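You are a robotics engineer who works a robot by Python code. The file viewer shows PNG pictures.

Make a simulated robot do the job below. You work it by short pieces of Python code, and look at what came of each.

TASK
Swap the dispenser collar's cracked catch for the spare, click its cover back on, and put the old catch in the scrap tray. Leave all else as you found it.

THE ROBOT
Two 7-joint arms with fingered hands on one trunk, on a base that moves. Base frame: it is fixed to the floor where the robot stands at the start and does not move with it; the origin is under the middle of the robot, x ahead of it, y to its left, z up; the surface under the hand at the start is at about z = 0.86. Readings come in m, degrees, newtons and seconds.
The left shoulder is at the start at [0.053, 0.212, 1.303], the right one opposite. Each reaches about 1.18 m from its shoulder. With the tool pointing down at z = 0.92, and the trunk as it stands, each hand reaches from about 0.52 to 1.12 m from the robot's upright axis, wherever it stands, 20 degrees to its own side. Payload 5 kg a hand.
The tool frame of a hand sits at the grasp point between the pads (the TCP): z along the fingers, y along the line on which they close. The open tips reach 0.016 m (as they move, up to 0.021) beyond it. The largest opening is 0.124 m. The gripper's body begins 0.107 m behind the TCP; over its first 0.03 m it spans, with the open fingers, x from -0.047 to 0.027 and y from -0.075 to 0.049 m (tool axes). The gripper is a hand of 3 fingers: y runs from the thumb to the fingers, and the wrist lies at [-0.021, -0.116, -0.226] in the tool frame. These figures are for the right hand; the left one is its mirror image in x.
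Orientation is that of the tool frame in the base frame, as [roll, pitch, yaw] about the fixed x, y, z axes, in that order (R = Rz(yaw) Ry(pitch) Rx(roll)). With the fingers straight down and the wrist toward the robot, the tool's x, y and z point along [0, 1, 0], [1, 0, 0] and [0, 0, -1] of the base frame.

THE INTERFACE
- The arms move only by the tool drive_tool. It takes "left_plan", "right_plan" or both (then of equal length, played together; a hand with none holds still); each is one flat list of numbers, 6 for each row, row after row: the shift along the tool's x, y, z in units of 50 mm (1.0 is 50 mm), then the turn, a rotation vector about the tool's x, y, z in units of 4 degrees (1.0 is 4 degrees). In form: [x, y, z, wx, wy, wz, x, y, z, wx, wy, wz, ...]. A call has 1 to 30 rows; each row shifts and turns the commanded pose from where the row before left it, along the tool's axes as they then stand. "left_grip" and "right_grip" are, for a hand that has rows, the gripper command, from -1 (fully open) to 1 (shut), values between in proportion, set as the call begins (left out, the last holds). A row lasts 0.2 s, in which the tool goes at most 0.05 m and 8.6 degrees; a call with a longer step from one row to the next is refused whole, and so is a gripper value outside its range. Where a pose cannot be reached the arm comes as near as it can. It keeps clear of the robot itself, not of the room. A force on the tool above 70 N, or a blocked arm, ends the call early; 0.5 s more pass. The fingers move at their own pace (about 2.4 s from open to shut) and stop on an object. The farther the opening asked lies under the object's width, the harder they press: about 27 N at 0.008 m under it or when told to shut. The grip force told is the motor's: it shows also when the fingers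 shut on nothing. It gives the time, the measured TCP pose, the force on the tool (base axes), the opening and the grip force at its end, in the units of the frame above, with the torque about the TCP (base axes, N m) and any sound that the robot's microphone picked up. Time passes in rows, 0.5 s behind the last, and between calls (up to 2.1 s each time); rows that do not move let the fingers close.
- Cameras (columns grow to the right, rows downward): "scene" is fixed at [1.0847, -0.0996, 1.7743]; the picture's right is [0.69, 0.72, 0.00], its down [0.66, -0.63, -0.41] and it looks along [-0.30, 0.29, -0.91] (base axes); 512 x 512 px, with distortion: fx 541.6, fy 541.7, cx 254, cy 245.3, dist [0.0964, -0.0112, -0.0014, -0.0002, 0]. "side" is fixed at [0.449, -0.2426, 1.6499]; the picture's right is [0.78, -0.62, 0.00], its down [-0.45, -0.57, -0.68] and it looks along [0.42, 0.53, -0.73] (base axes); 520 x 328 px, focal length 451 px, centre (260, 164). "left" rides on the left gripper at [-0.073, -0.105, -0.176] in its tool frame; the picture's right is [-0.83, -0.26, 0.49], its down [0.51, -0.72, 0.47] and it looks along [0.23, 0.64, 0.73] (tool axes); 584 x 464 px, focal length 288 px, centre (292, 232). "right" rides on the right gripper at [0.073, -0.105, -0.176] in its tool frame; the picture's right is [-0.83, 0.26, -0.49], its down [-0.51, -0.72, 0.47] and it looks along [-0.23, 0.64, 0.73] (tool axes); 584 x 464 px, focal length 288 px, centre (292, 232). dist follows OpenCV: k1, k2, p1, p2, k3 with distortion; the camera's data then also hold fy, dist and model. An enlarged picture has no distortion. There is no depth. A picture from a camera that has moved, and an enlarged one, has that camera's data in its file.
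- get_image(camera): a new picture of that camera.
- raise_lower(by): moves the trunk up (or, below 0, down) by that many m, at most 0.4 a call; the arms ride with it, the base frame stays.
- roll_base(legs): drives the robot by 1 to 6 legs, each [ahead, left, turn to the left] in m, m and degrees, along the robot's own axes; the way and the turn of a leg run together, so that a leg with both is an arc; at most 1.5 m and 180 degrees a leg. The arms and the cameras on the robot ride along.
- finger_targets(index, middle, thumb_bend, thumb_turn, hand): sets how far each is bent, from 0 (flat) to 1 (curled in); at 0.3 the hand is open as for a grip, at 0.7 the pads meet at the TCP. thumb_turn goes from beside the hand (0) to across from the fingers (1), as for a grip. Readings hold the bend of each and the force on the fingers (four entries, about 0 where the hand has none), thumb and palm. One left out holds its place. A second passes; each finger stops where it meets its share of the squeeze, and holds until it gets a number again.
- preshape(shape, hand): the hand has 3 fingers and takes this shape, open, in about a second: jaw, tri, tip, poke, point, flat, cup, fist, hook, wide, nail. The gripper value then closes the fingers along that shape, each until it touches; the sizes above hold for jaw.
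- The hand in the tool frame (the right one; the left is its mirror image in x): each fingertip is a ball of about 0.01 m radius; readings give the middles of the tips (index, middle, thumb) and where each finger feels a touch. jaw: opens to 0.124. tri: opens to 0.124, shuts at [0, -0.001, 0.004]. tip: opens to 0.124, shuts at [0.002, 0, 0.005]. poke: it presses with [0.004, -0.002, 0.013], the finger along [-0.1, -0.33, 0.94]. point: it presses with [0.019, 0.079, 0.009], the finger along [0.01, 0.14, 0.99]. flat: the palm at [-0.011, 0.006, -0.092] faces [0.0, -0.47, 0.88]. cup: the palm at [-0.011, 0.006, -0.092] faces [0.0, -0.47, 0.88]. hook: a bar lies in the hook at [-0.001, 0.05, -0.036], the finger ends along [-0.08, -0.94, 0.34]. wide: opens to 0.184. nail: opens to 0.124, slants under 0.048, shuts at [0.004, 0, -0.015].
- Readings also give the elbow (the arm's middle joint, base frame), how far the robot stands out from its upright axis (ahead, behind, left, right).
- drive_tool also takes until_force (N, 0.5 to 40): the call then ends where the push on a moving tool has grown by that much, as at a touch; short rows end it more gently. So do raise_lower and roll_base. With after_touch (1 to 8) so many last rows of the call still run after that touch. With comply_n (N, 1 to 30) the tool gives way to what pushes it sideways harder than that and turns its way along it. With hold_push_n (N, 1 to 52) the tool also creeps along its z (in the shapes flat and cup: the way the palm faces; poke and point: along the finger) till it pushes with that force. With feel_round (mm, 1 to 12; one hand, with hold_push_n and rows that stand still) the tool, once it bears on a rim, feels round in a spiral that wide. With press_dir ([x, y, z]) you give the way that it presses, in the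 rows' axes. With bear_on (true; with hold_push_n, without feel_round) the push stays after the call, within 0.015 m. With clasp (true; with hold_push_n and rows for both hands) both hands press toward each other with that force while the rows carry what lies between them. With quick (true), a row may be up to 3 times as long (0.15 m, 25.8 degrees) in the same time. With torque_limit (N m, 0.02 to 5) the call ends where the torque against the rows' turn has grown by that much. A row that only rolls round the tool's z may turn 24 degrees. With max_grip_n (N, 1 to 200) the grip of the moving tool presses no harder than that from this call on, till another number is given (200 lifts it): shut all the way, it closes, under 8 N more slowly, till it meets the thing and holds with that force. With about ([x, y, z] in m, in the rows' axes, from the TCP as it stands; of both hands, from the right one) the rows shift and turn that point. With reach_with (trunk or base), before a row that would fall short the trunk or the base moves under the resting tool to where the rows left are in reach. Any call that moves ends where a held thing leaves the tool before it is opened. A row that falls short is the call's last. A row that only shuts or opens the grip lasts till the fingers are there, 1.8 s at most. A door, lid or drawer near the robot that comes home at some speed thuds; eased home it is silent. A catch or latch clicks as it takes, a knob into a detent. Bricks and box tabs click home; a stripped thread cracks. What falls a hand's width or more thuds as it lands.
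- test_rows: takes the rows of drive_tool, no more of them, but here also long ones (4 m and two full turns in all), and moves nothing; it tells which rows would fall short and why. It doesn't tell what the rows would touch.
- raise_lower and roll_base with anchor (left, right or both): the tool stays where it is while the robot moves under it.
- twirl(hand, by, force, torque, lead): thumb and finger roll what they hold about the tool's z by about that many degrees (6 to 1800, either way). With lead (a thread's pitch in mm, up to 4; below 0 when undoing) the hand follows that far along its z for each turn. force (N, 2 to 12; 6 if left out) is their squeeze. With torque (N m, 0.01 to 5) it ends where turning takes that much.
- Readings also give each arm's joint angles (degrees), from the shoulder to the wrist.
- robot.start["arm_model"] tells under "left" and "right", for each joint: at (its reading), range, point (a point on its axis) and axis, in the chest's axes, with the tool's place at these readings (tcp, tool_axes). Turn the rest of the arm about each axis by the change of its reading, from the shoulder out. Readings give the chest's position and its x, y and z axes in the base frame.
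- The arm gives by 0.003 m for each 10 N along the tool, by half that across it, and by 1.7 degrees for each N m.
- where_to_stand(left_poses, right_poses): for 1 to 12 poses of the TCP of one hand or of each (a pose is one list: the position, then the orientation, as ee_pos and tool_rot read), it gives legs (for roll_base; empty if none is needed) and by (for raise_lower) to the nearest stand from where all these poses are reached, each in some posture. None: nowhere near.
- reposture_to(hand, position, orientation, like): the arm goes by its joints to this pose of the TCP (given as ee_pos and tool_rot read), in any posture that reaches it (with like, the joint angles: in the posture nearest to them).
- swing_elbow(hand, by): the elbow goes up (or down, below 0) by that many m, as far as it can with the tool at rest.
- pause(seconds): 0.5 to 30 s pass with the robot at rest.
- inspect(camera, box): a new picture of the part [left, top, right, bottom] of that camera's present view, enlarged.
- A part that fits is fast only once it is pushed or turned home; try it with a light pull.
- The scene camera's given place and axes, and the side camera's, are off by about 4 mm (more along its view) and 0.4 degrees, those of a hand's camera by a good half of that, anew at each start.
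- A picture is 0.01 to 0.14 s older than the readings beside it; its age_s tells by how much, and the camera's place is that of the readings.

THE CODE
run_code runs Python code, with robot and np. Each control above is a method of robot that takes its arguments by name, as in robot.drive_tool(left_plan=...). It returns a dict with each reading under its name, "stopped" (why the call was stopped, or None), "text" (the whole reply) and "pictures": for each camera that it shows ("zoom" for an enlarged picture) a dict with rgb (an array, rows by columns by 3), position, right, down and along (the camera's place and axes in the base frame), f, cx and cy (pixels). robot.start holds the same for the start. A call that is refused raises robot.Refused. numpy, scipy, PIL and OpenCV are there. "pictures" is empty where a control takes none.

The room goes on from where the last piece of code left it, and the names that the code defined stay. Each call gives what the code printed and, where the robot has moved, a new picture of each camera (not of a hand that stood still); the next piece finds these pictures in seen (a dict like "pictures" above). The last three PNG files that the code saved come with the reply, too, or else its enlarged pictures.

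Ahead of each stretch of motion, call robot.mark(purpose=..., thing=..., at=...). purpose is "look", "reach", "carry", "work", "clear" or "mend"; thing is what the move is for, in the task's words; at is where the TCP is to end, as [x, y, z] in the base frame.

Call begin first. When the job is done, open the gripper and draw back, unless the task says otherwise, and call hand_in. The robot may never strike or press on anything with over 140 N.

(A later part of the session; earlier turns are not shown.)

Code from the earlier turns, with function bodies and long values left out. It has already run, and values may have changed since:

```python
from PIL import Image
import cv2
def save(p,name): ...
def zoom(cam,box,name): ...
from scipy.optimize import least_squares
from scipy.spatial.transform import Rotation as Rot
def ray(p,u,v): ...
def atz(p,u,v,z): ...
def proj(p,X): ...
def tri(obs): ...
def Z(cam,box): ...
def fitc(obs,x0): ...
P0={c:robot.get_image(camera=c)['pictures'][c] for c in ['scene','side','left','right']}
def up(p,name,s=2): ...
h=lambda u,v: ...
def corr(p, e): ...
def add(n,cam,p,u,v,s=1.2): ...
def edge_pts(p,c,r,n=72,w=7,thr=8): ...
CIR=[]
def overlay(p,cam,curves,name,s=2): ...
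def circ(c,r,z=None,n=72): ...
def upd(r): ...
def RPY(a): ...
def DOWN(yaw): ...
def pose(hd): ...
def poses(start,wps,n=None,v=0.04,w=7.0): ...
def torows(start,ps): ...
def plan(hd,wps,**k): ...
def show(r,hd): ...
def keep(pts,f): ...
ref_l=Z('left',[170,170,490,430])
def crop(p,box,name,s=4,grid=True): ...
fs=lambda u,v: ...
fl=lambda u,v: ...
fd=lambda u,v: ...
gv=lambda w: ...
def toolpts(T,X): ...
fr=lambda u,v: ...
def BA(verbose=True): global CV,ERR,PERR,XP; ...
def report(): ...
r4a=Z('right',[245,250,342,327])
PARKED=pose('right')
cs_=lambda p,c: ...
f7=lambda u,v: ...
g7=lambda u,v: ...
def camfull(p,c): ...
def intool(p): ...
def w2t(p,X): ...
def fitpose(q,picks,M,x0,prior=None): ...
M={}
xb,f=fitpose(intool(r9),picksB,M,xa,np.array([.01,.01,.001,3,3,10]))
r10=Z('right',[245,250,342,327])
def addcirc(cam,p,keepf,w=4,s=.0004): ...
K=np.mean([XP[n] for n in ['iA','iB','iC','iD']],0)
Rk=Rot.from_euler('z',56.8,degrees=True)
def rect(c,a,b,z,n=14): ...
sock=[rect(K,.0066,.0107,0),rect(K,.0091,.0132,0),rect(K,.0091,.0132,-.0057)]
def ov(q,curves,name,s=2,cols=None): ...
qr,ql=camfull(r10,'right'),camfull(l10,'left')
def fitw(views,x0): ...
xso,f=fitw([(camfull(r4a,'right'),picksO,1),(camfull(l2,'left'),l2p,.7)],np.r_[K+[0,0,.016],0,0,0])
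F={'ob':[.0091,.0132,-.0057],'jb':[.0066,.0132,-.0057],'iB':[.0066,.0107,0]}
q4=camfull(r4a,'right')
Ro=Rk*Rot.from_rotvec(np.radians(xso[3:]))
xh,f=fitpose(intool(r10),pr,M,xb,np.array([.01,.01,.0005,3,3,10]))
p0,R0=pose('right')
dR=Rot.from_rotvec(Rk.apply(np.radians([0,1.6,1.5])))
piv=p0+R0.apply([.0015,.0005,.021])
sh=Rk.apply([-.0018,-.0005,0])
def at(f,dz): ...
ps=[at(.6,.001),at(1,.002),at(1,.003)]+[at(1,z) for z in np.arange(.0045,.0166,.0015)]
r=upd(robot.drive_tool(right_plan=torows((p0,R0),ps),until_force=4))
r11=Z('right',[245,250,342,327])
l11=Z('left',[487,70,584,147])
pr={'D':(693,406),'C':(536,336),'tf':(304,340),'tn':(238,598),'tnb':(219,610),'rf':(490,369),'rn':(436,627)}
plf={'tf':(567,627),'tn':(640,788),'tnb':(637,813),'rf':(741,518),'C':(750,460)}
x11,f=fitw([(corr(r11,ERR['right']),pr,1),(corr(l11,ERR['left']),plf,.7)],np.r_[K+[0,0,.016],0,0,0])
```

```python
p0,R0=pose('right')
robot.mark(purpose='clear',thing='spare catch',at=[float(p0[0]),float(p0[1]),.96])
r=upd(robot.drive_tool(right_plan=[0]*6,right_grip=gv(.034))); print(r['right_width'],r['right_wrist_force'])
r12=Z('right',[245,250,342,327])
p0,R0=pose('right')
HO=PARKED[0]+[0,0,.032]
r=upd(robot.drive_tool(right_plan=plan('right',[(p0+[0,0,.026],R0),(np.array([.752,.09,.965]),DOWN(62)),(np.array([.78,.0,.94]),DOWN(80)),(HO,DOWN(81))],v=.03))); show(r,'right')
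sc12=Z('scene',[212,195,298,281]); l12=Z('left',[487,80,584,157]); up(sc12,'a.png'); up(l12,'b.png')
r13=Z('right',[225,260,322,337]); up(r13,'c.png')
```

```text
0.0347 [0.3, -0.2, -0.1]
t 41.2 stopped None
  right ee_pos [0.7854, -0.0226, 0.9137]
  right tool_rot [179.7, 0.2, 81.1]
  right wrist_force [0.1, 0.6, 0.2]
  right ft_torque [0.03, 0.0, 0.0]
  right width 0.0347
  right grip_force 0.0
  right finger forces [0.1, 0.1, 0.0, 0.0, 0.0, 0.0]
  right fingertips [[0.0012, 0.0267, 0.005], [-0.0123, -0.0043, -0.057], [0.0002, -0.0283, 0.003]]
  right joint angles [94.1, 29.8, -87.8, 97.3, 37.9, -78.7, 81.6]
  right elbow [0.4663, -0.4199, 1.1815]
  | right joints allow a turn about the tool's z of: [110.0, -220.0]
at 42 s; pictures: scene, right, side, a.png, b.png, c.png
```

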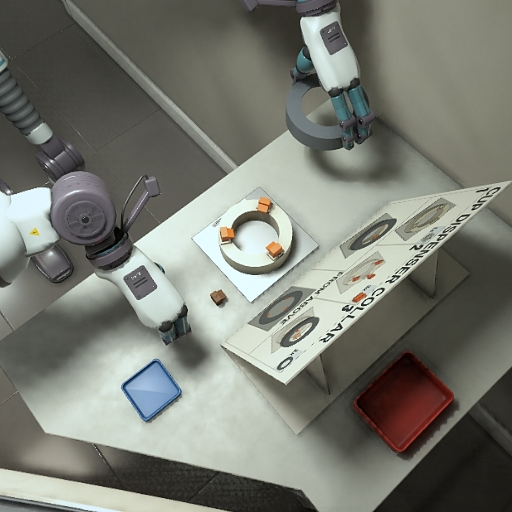

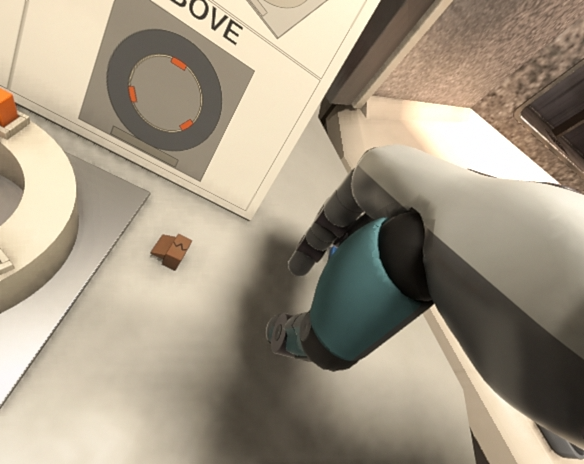

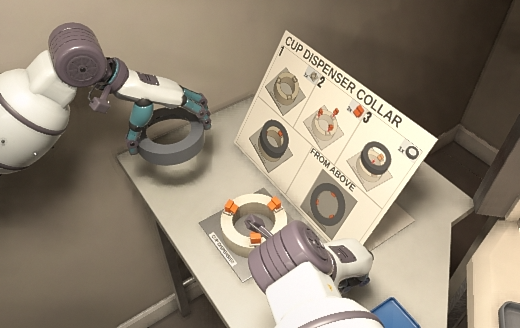

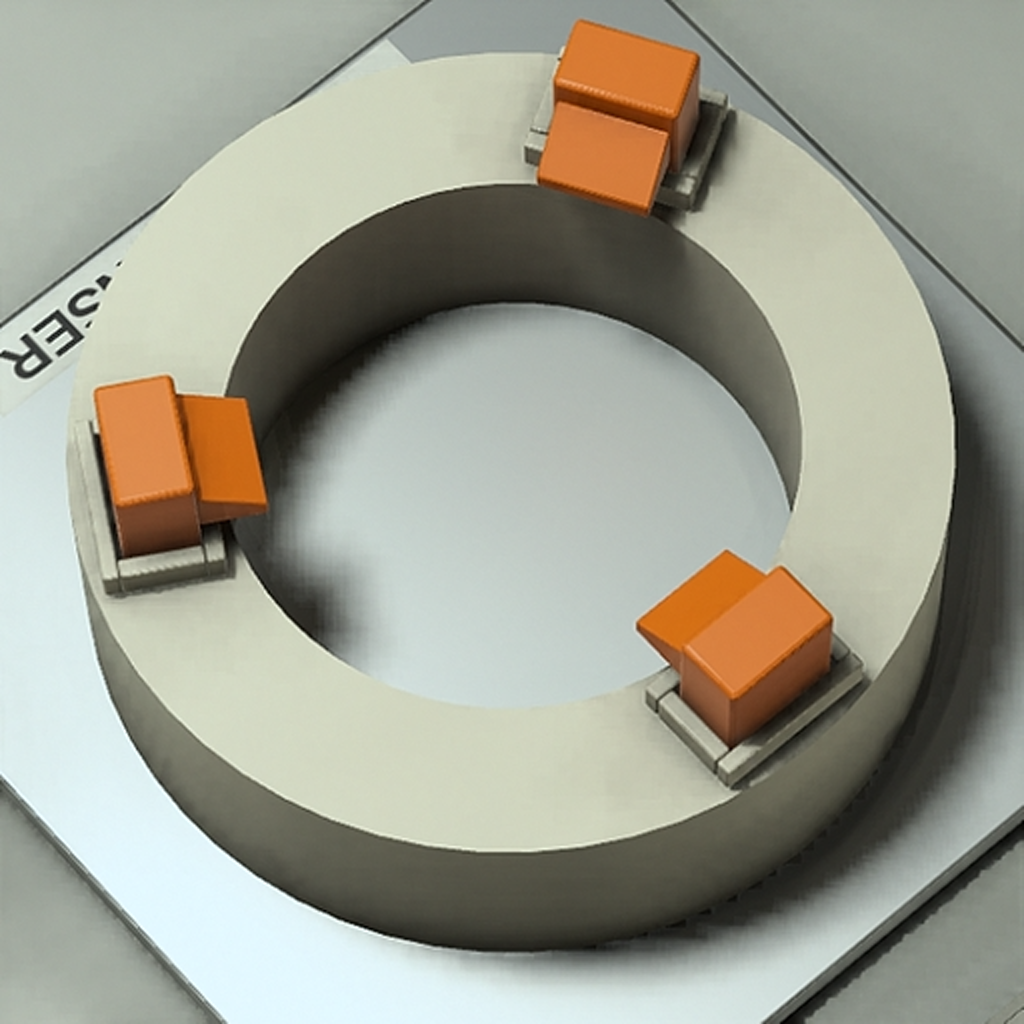

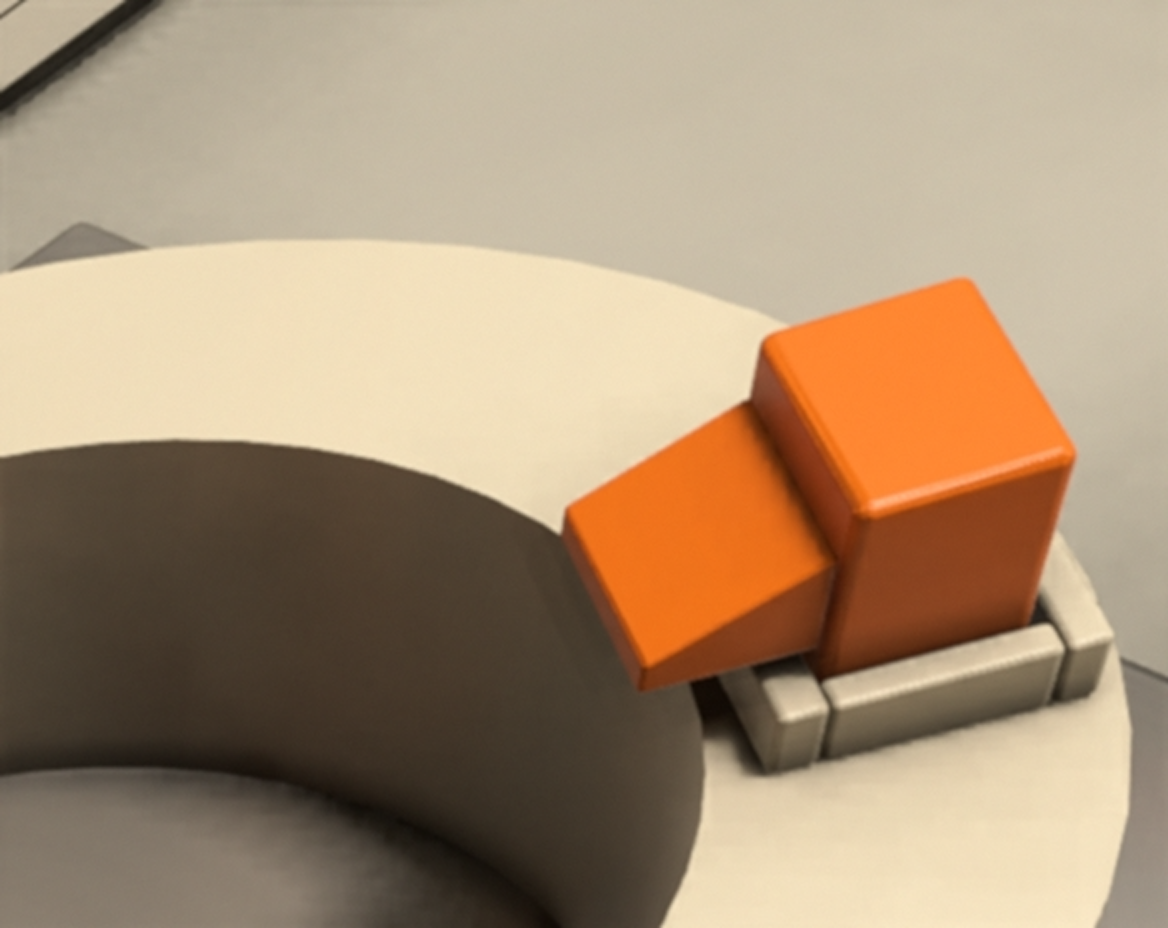

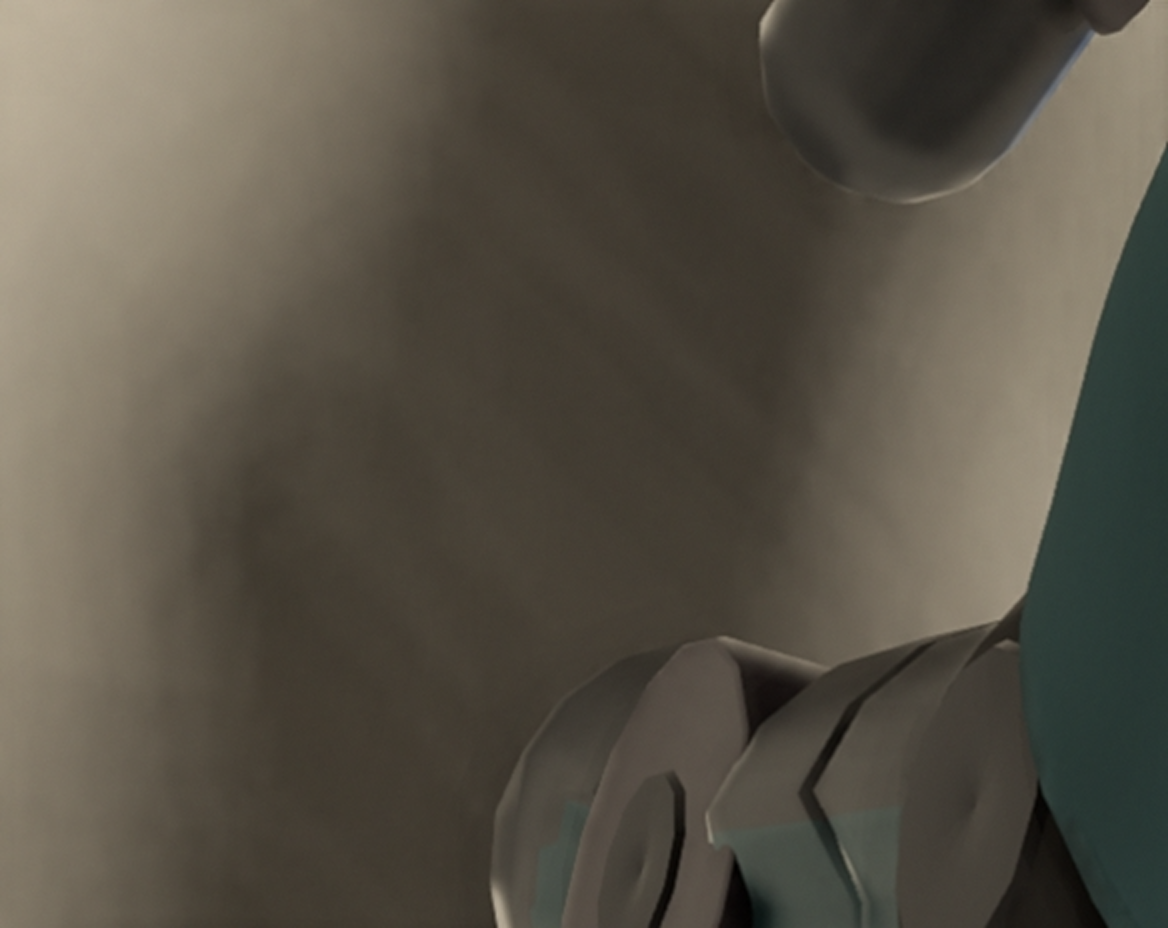

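```python
print(r['text'])
A=np.asarray(P0['scene']['rgb']).astype(float); B=np.asarray(seen['scene']['rgb']).astype(float)
D=np.clip(np.abs(A-B)*3,0,255).astype(np.uint8); Image.fromarray(cv2.resize(D,None,fx=2,fy=2)).save('a.png')
sc13=Z('scene',[176,254,262,340]); r13=Z('right',[123,212,220,289]); up(sc13,'b.png'); up(r13,'c.png')
import os; print(sorted(os.listdir('.')))
```

```text
t: 41.2
left_ee_pos: [0.7195, 0.4093, 0.9992]
left_tool_rot: [179.5, 0.0, 80.2]
left_wrist_force: [0.5, 0.6, -0.8]
left_ft_torque: [0.0, 0.01, 0.03]
left_width: 0.1439
left_grip_force: 27.1
left_shape: wide
left_bend: [0.27, 0.26, 0.38, 0.98]
left_finger forces: [14.3, 11.6, 0.0, 0.0, 25.4, 0.0]
left_fingertips: [[-0.0091, 0.0811, -0.0046], [0.0149, 0.0804, -0.0009], [0.0002, -0.0741, -0.0011]]
left_touch: [[-0.008, 0.0738, -0.0169], [0.0147, 0.0739, -0.0003], [0.0001, -0.0668, -0.0074]]
left_joint angles: [45.7, 39.6, -1.1, 106.3, 44.2, -88.8, 3.3]
left_elbow: [0.242, 0.5163, 0.985]
right_ee_pos: [0.7854, -0.0226, 0.9137]
right_tool_rot: [179.7, 0.2, 81.1]
right_wrist_force: [0.1, 0.6, 0.2]
right_ft_torque: [0.03, 0.0, 0.0]
right_width: 0.0347
right_grip_force: 0.0
right_shape: tip
right_bend: [0.58, 0.93, 0.58, 1.0]
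right_finger forces: [0.1, 0.1, 0.0, 0.0, 0.0, 0.0]
right_fingertips: [[0.0012, 0.0267, 0.005], [-0.0123, -0.0043, -0.057], [0.0002, -0.0283, 0.003]]
right_joint angles: [94.1, 29.8, -87.8, 97.3, 37.9, -78.7, 81.6]
right_elbow: [0.4663, -0.4199, 1.1815]
right joints allow a turn about the tool's z of: [110.0, -220.0]
trunk travel left (down, up): [-0.491, 0.072]
robot x, y, heading: [-0.0007, -0.0029, 0.2]
stands out: [0.846, 0.26, 0.603, 0.496]
chest position: [0.0356, 0.0012, 1.3098]
chest axes: [[0.9347, 0.0002, -0.3554], [0.0, 1.0, 0.0004], [0.3554, -0.0004, 0.9347]]
['.link', '.mark', '.new', '.shown', 'a.png', 'b.png', 'c.png', 'now.json', 'pics', 'printed.txt']
at 42 s; pictures: a.png, b.png, c.png
```

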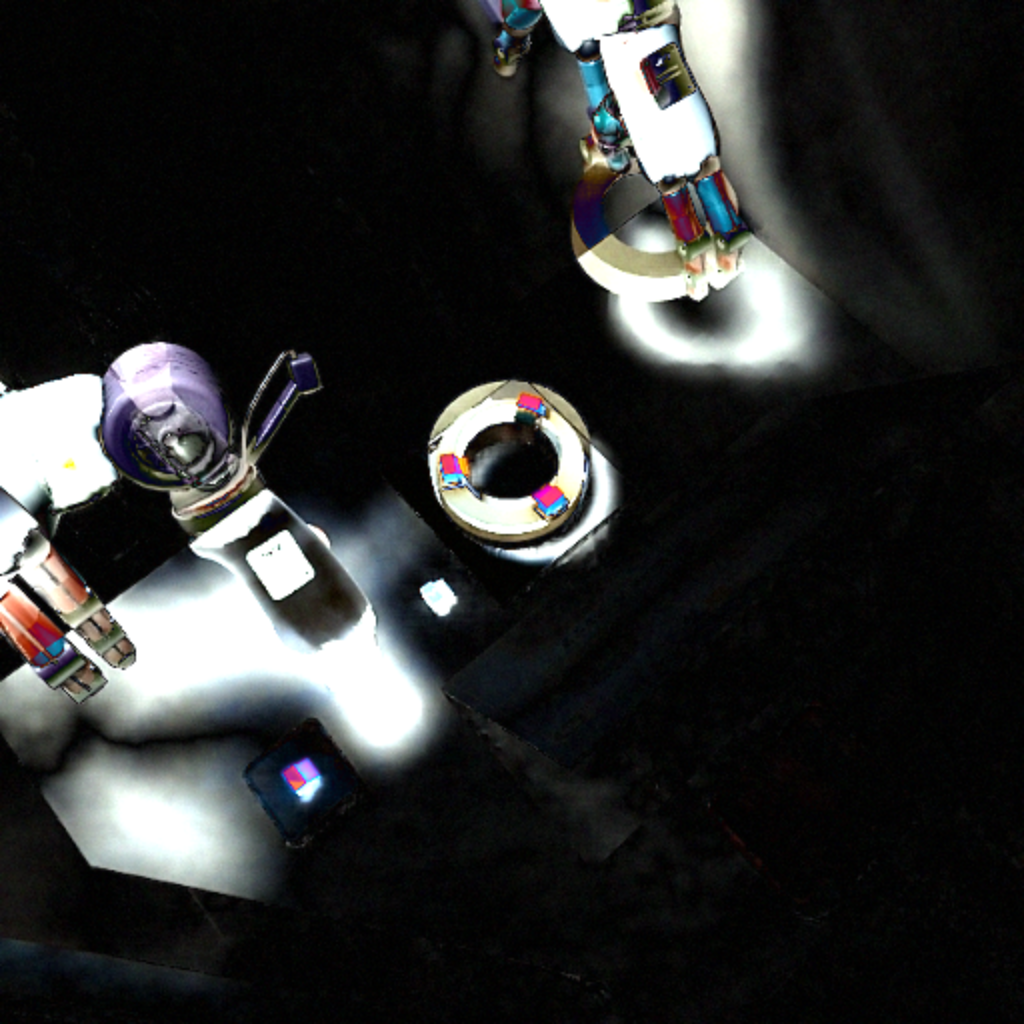

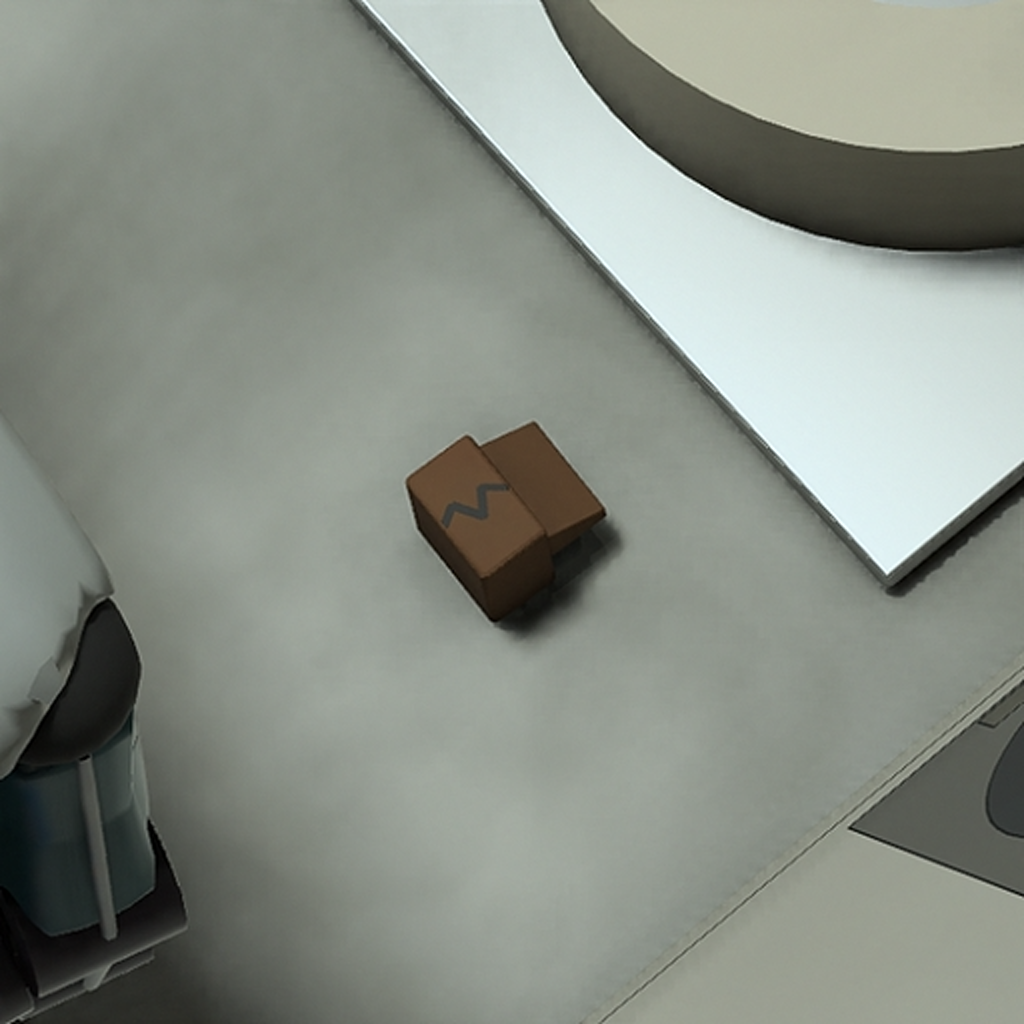

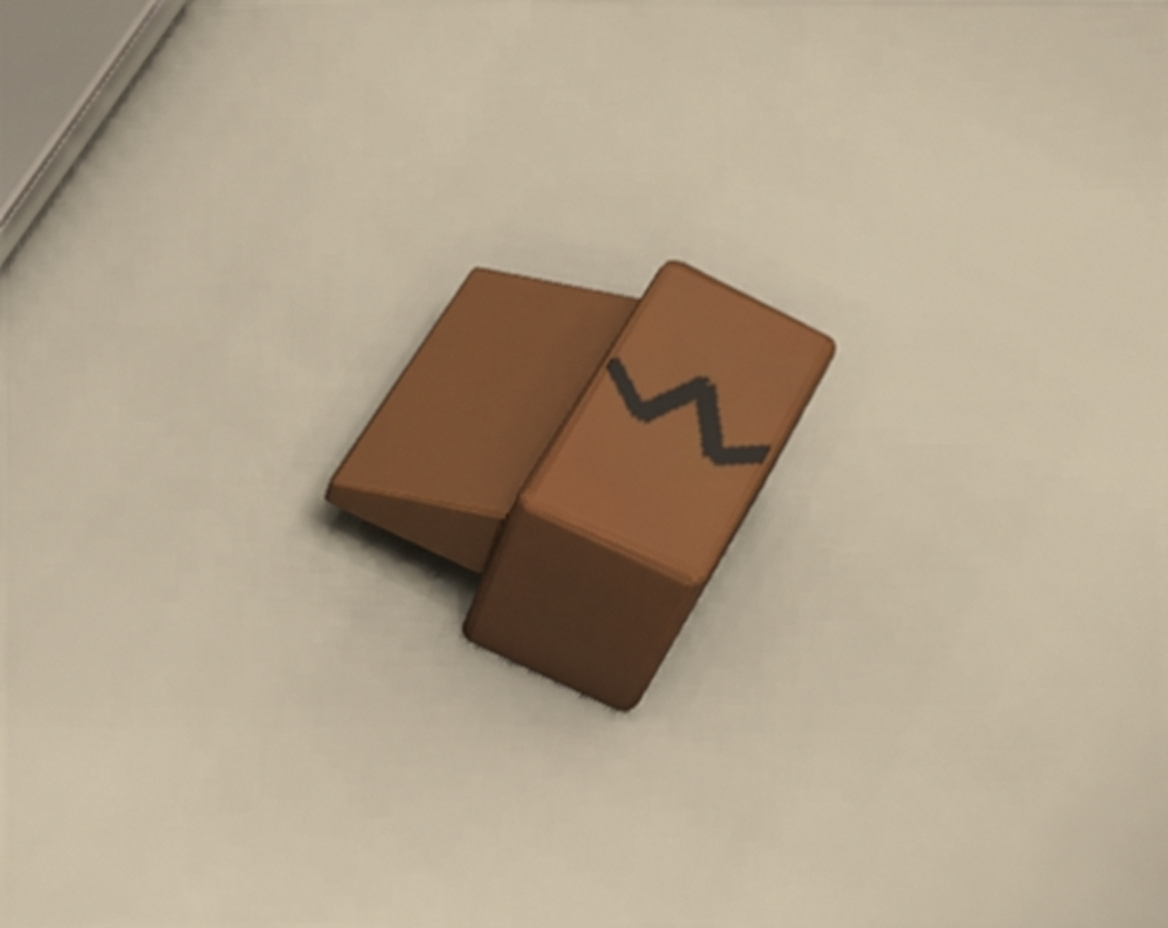

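```python
PS=np.array([.7663,.1897,.9115]); RS=DOWN(61.9)
robot.mark(purpose='carry',thing="dispenser collar's cover",at=[float(x) for x in PS])
s=pose('left')
ps=poses(s,[(np.array([.75,.28,.995]),DOWN(68)),(PS+[0,.004,.062],RS),(PS+[0,0,.045],RS)],v=.035)
ps+=[(PS+[0,0,z],RS) for z in (.034,.024,.018)]
r=upd(robot.drive_tool(left_plan=torows(s,ps))); show(r,'left')
l14=Z('left',[170,170,490,430]); sc14=Z('scene',[185,175,325,315]); r14=Z('right',[0,60,200,330])
up(l14,'a.png');up(sc14,'b.png');up(r14,'c.png')
```

```text
t 44.5 stopped None
  left ee_pos [0.7676, 0.1916, 0.9304]
  left tool_rot [-179.7, 0.1, 61.9]
  left wrist_force [0.6, 1.0, -0.5]
  left ft_torque [0.03, -0.04, -0.03]
  left width 0.1437
  left grip_force 27.0
  left finger forces [13.2, 10.8, 0.0, 0.1, 23.8, 0.0]
  left fingertips [[-0.008, 0.0809, -0.0042], [0.0156, 0.0811, -0.0013], [0.0002, -0.0741, -0.0011]]
  left joint angles [52.7, 26.5, -19.0, 101.0, 39.8, -84.1, -2.0]
  left elbow [0.3093, 0.4127, 0.9548]
  | left joints allow a turn about the tool's z of: [180.0, -80.0]
at 45 s; pictures: scene, left, side, a.png, b.png, c.png
```

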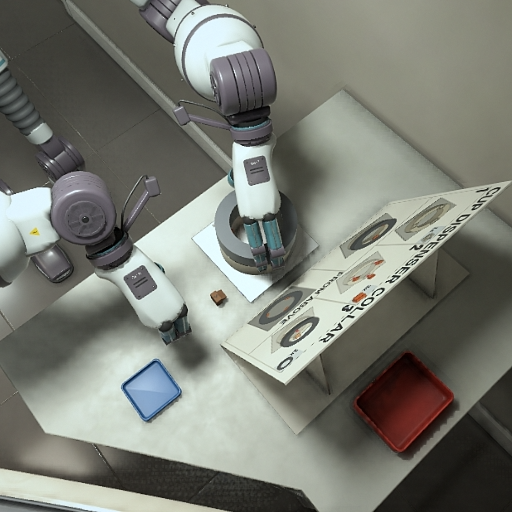

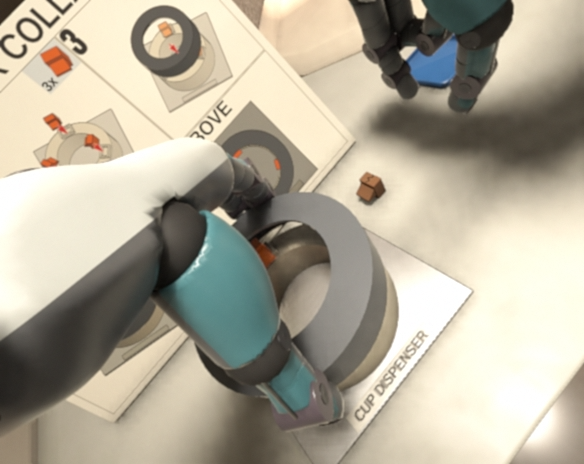

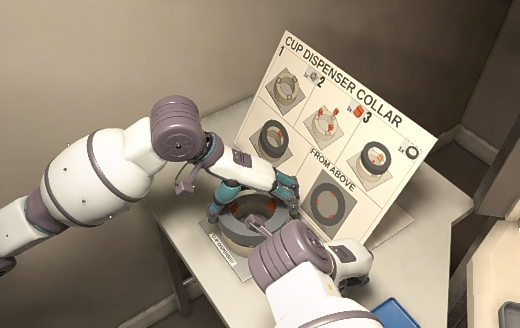

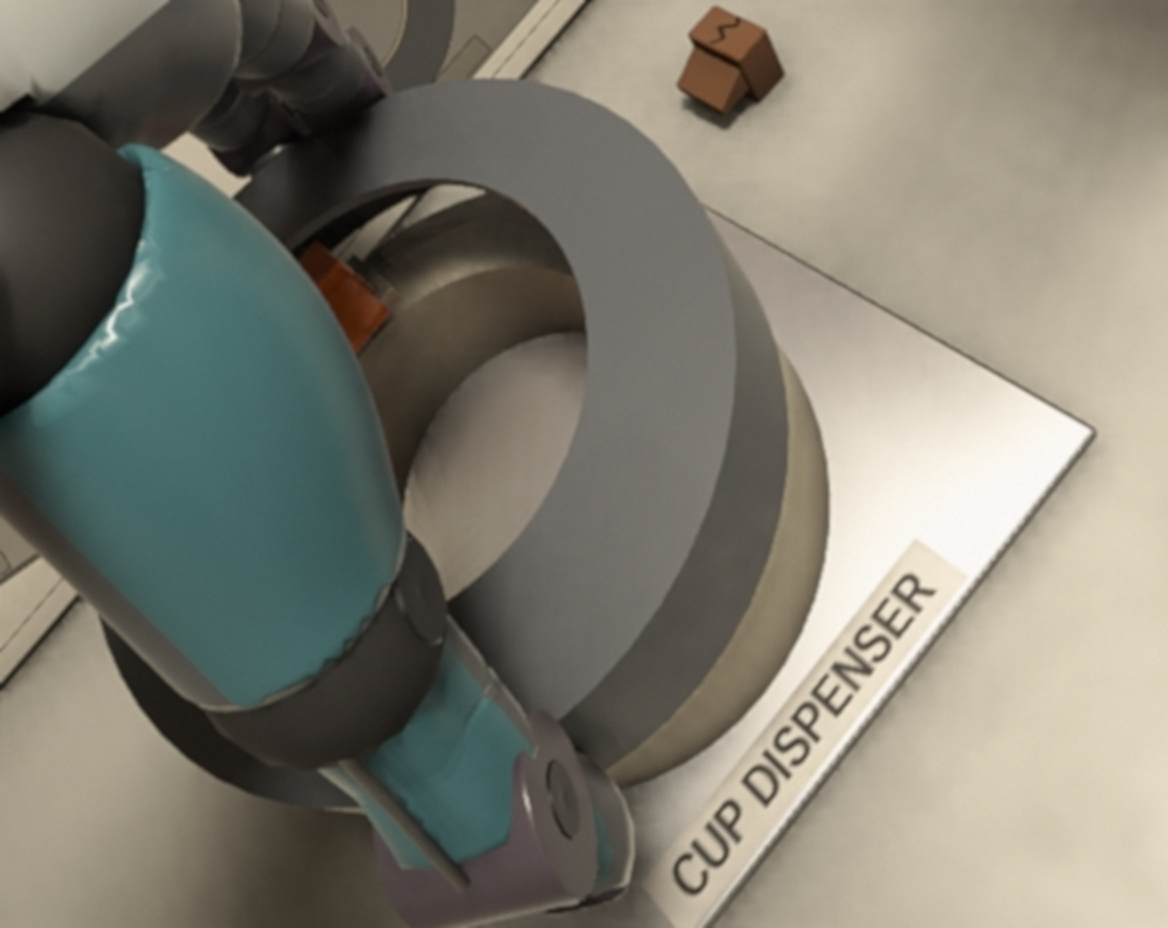

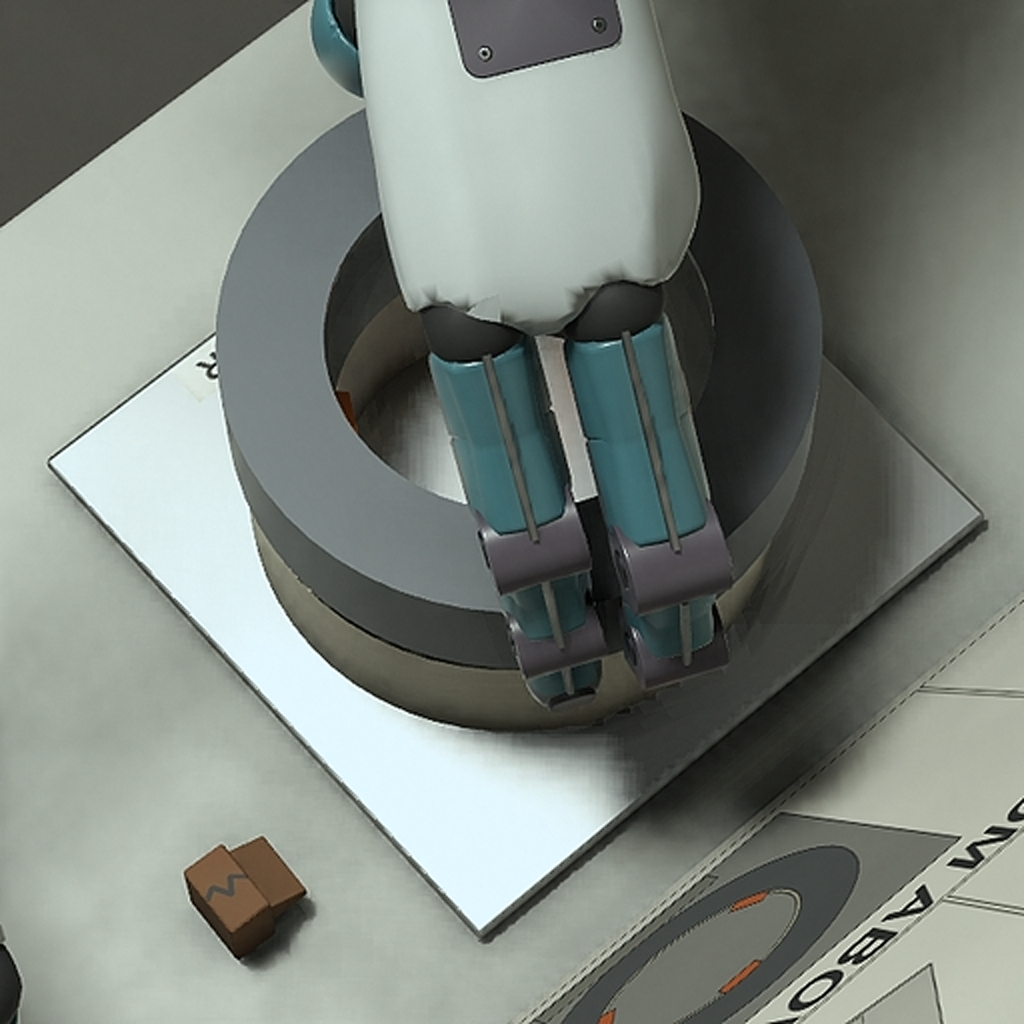

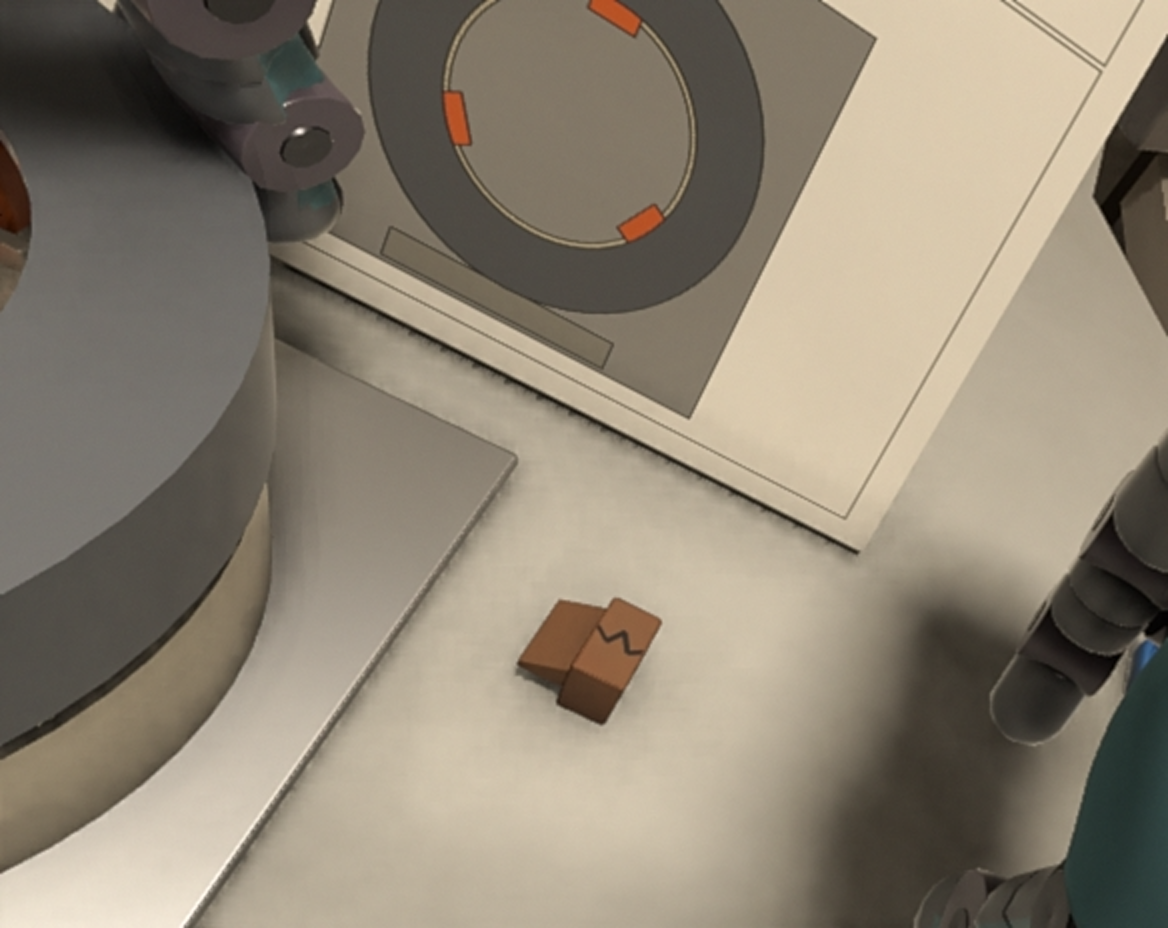

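```python
sd14=Z('side',[205,175,305,245])
add('pNR','left',l14,1095/2,432/2,.8); add('pFR','right',r14,515/2,456/2,.8); add('bBR','right',r14,858/2,549/2,1.5)
l14w=Z('left',[290,100,500,320]); 
ql=corr(l14,ERR['left'])
e=edge_pts(ql,CV['collar'][:3],CV['collar'][4],n=180,w=4,thr=4); e=np.array([x for x in e if 410<2*x[0]<570 and 2*x[1]<330]); CIR.append((('collar',1),'left',l14,e,.0004)); print(len(e))
ec=edge_pts(corr(ref_l,ERR['left']),CV['cover'][:3],CV['cover'][3],n=120,w=5,thr=4)
BA(False)
def fitcover(views,x0,R0c,R1c):
    for it in range(2):
        obs=[]
        for q,keepf in views:
            for k,rr in enumerate((R0c,R1c)):
                e=edge_pts(q,x0[:3],rr,n=180,w=6 if it==0 else 3,thr=4); e=np.array([p for p in e if keepf(k,*(2*p))])
                if len(e): obs.append((q,e,rr))
        def res(x):
            n=np.array([x[3],x[4],1.]);n/=np.linalg.norm(n);out=[]
            for q,pts,rr in obs:
                d=q['along'][None]+q['right'][None]*(pts[:,:1]-q['cx'])/q['f']+q['down'][None]*(pts[:,1:]-q['cy'])/q['f']
                Y=q['position']+d*(((x[:3]-q['position'])@n)/(d@n))[:,None]
                out.append((np.linalg.norm(Y-x[:3],axis=1)-rr)/.0003)
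            return np.concatenate(out+[x[3:]/.02])
        s=least_squares(res,x0,loss='cauchy',x_scale=[.001]*3+[.01]*2); x0=s.x
    return s.x,np.median(np.abs(s.fun))*.3,[len(o_[1]) for o_ in obs]
views=[(camfull(sc14,'scene'),lambda k,u,v:(u<360 if v<400 else u<460) or u>715),(camfull(l14,'left'),lambda k,u,v:u>410 and (v<690 if k==0 else v<590) and not(k==0 and u<560 and v>500)),(camfull(r14,'right'),lambda k,u,v:v>190)]
xc,m,n=fitcover(views,np.r_[CV['cover'][:2],.953,0,0],CV['cover'][3],CV['cover'][4]); print(xc,m,n); print('seated',CV['cover'],'collar',CV['collar'])
print('offset vs seated cover',xc[:3]-CV['cover'][:3],'tilt',np.degrees(xc[3:]))
for (q,_),nm in zip(views,'abc'): ov(q,[circ(xc,CV['cover'][3]),circ(xc,CV['cover'][4])],nm+'.png')
```

```text
25
[ 0.7719  0.1929  0.9506  0.0098 -0.0004] 0.17524009782557762 [113, 55, 37, 58, 30, 11]
seated [0.7713 0.1902 0.9343 0.0714 0.0457] collar [0.7716 0.1908 0.908  0.0666 0.0437]
offset vs seated cover [0.0006 0.0027 0.0163] tilt [ 0.56   -0.0247]
at 45 s; pictures: a.png, b.png, c.png
```

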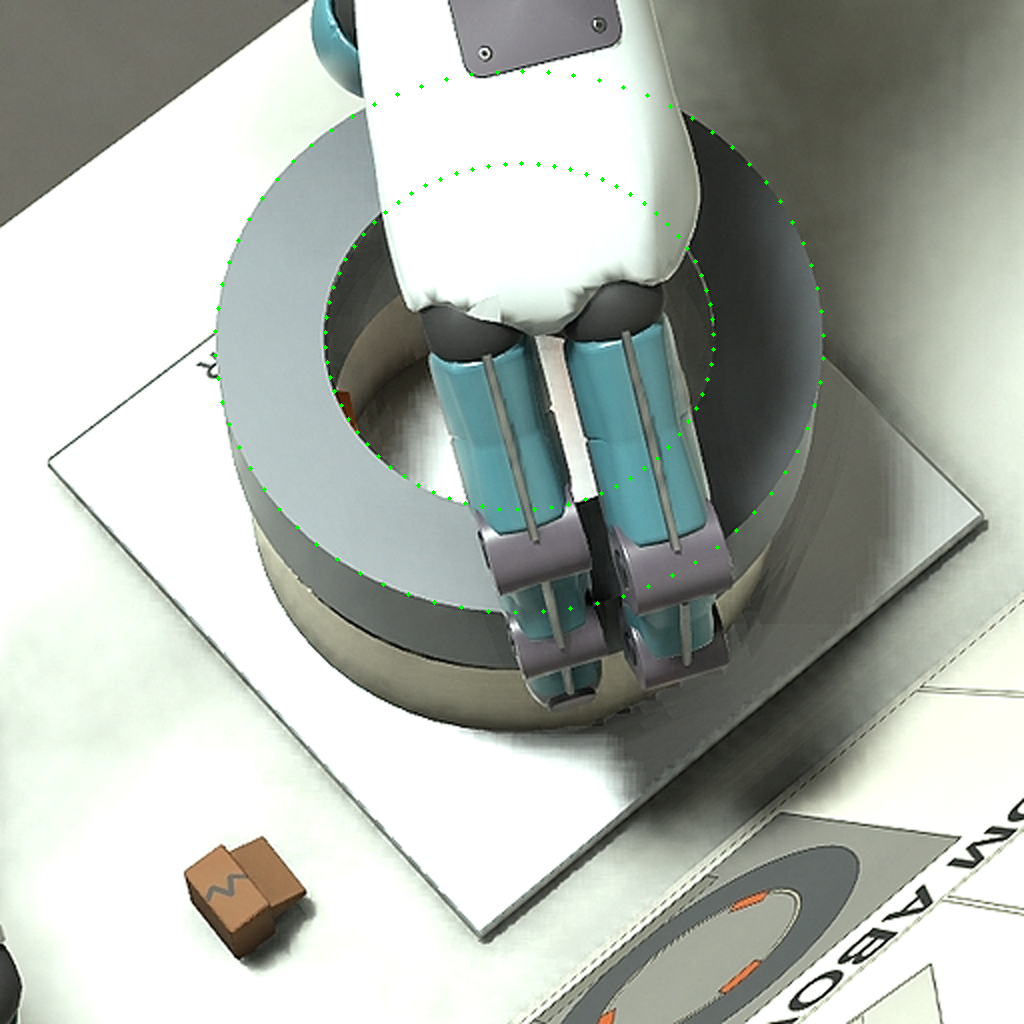

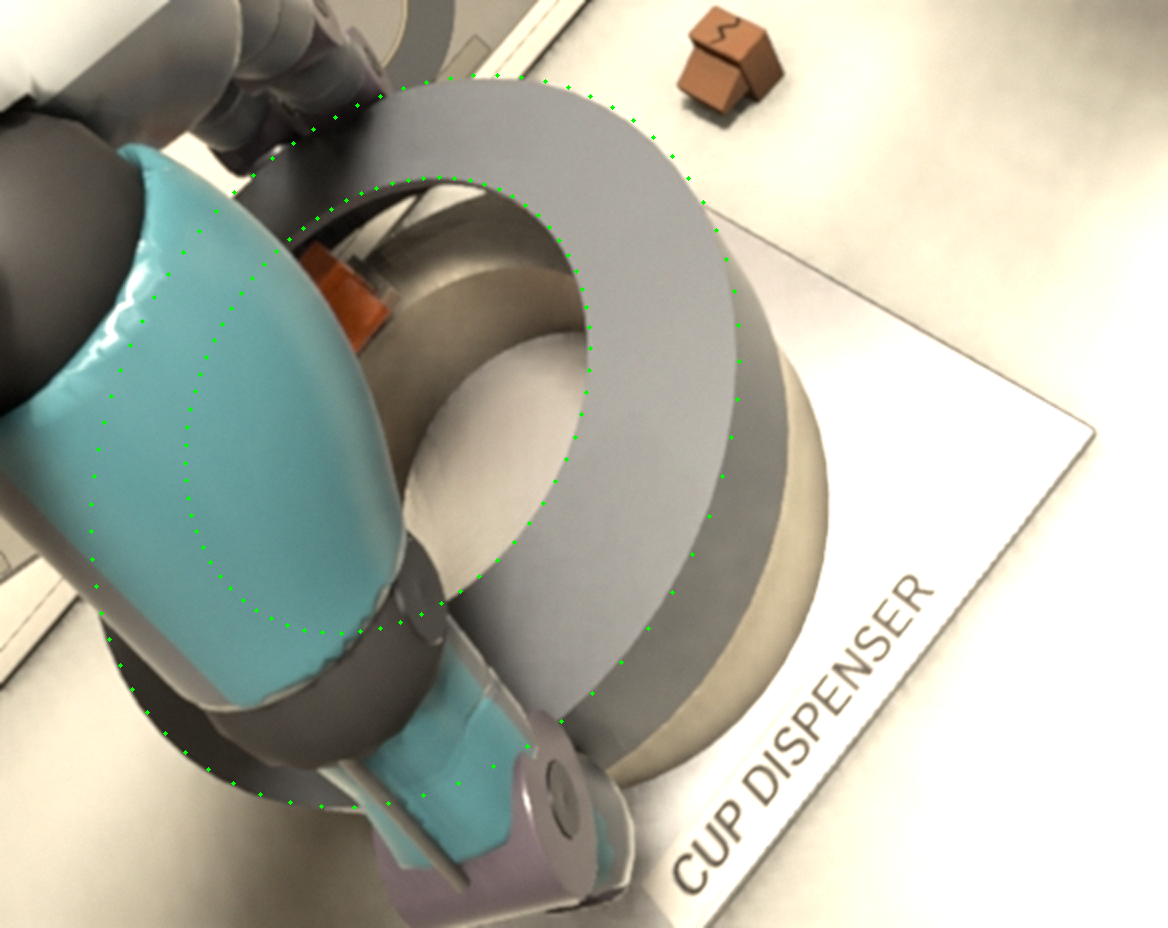

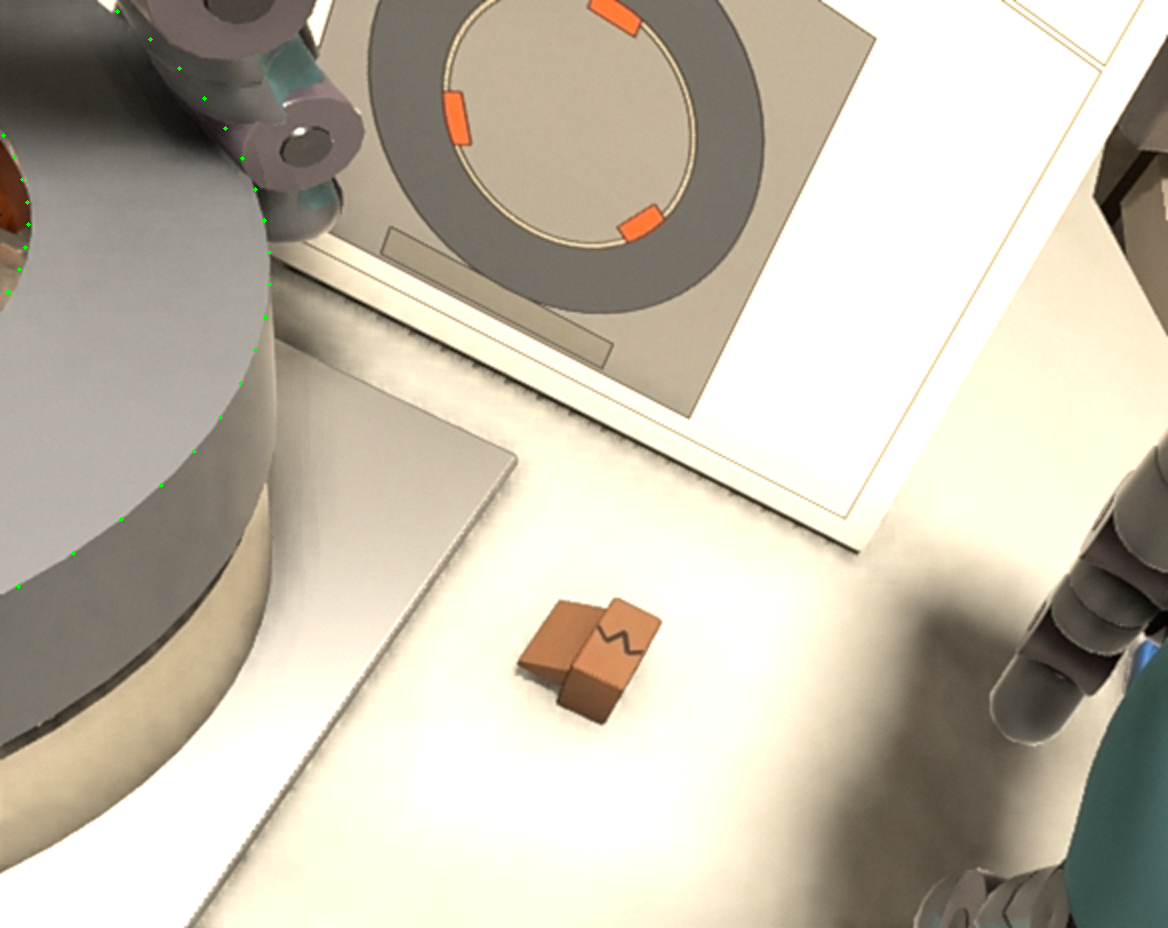

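```python
p0,R0=pose('left')
sh=np.array([-.0007,-.0021,0])
ps=[(p0+sh*.7+[0,0,-.001],R0),(p0+sh+[0,0,-.003],R0)]+[(p0+sh+[0,0,-z],R0) for z in np.arange(.005,.0251,.002)]
robot.mark(purpose='work',thing="dispenser collar's cover",at=[float(x) for x in PS])
r=upd(robot.drive_tool(left_plan=torows((p0,R0),ps),until_force=20)); show(r,'left')
l15=Z('left',[170,170,490,430]); sc15=Z('scene',[185,175,325,315]); r15=Z('right',[0,60,200,330])
views=[(corr(sc15,ERR['scene']),views[0][1]),(corr(l15,ERR['left']),views[1][1]),(corr(r15,ERR['right']+PERR[('right',)+tuple(np.round(r14['position'],4))]),views[2][1])]
xc,m,n=fitcover(views,np.r_[CV['cover'][:3],0,0],CV['cover'][3],CV['cover'][4]); print('offset vs seated cover',xc[:3]-CV['cover'][:3],'tilt',np.degrees(xc[3:]),m,n)
up(l15,'a.png');up(ref_l,'b.png')
```

```text
t 47.5 stopped None
  left ee_pos [0.7657, 0.1886, 0.9127]
  left tool_rot [179.9, 0.2, 62.0]
  left wrist_force [-0.4, 1.6, 12.5]
  left ft_torque [-0.01, -0.04, 0.01]
  left width 0.1443
  left grip_force 26.7
  left finger forces [13.1, 12.1, 0.0, 0.0, 24.3, 0.0]
  left fingertips [[-0.0096, 0.0806, -0.0038], [0.0147, 0.0808, -0.0018], [0.0018, -0.0738, -0.0006]]
  left joint angles [51.4, 26.3, -19.4, 100.3, 39.0, -82.0, -2.4]
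  left elbow [0.3011, 0.4143, 0.948]
  | left joints allow a turn about the tool's z of: [180.0, -70.0]
  | heard: snap
offset vs seated cover [-0.0003  0.0003 -0.001 ] tilt [-0.2703 -0.0386] 0.1456882245217117 [107, 57, 65, 71, 17, 21]
at 48 s; pictures: scene, left, side, a.png, b.png
```

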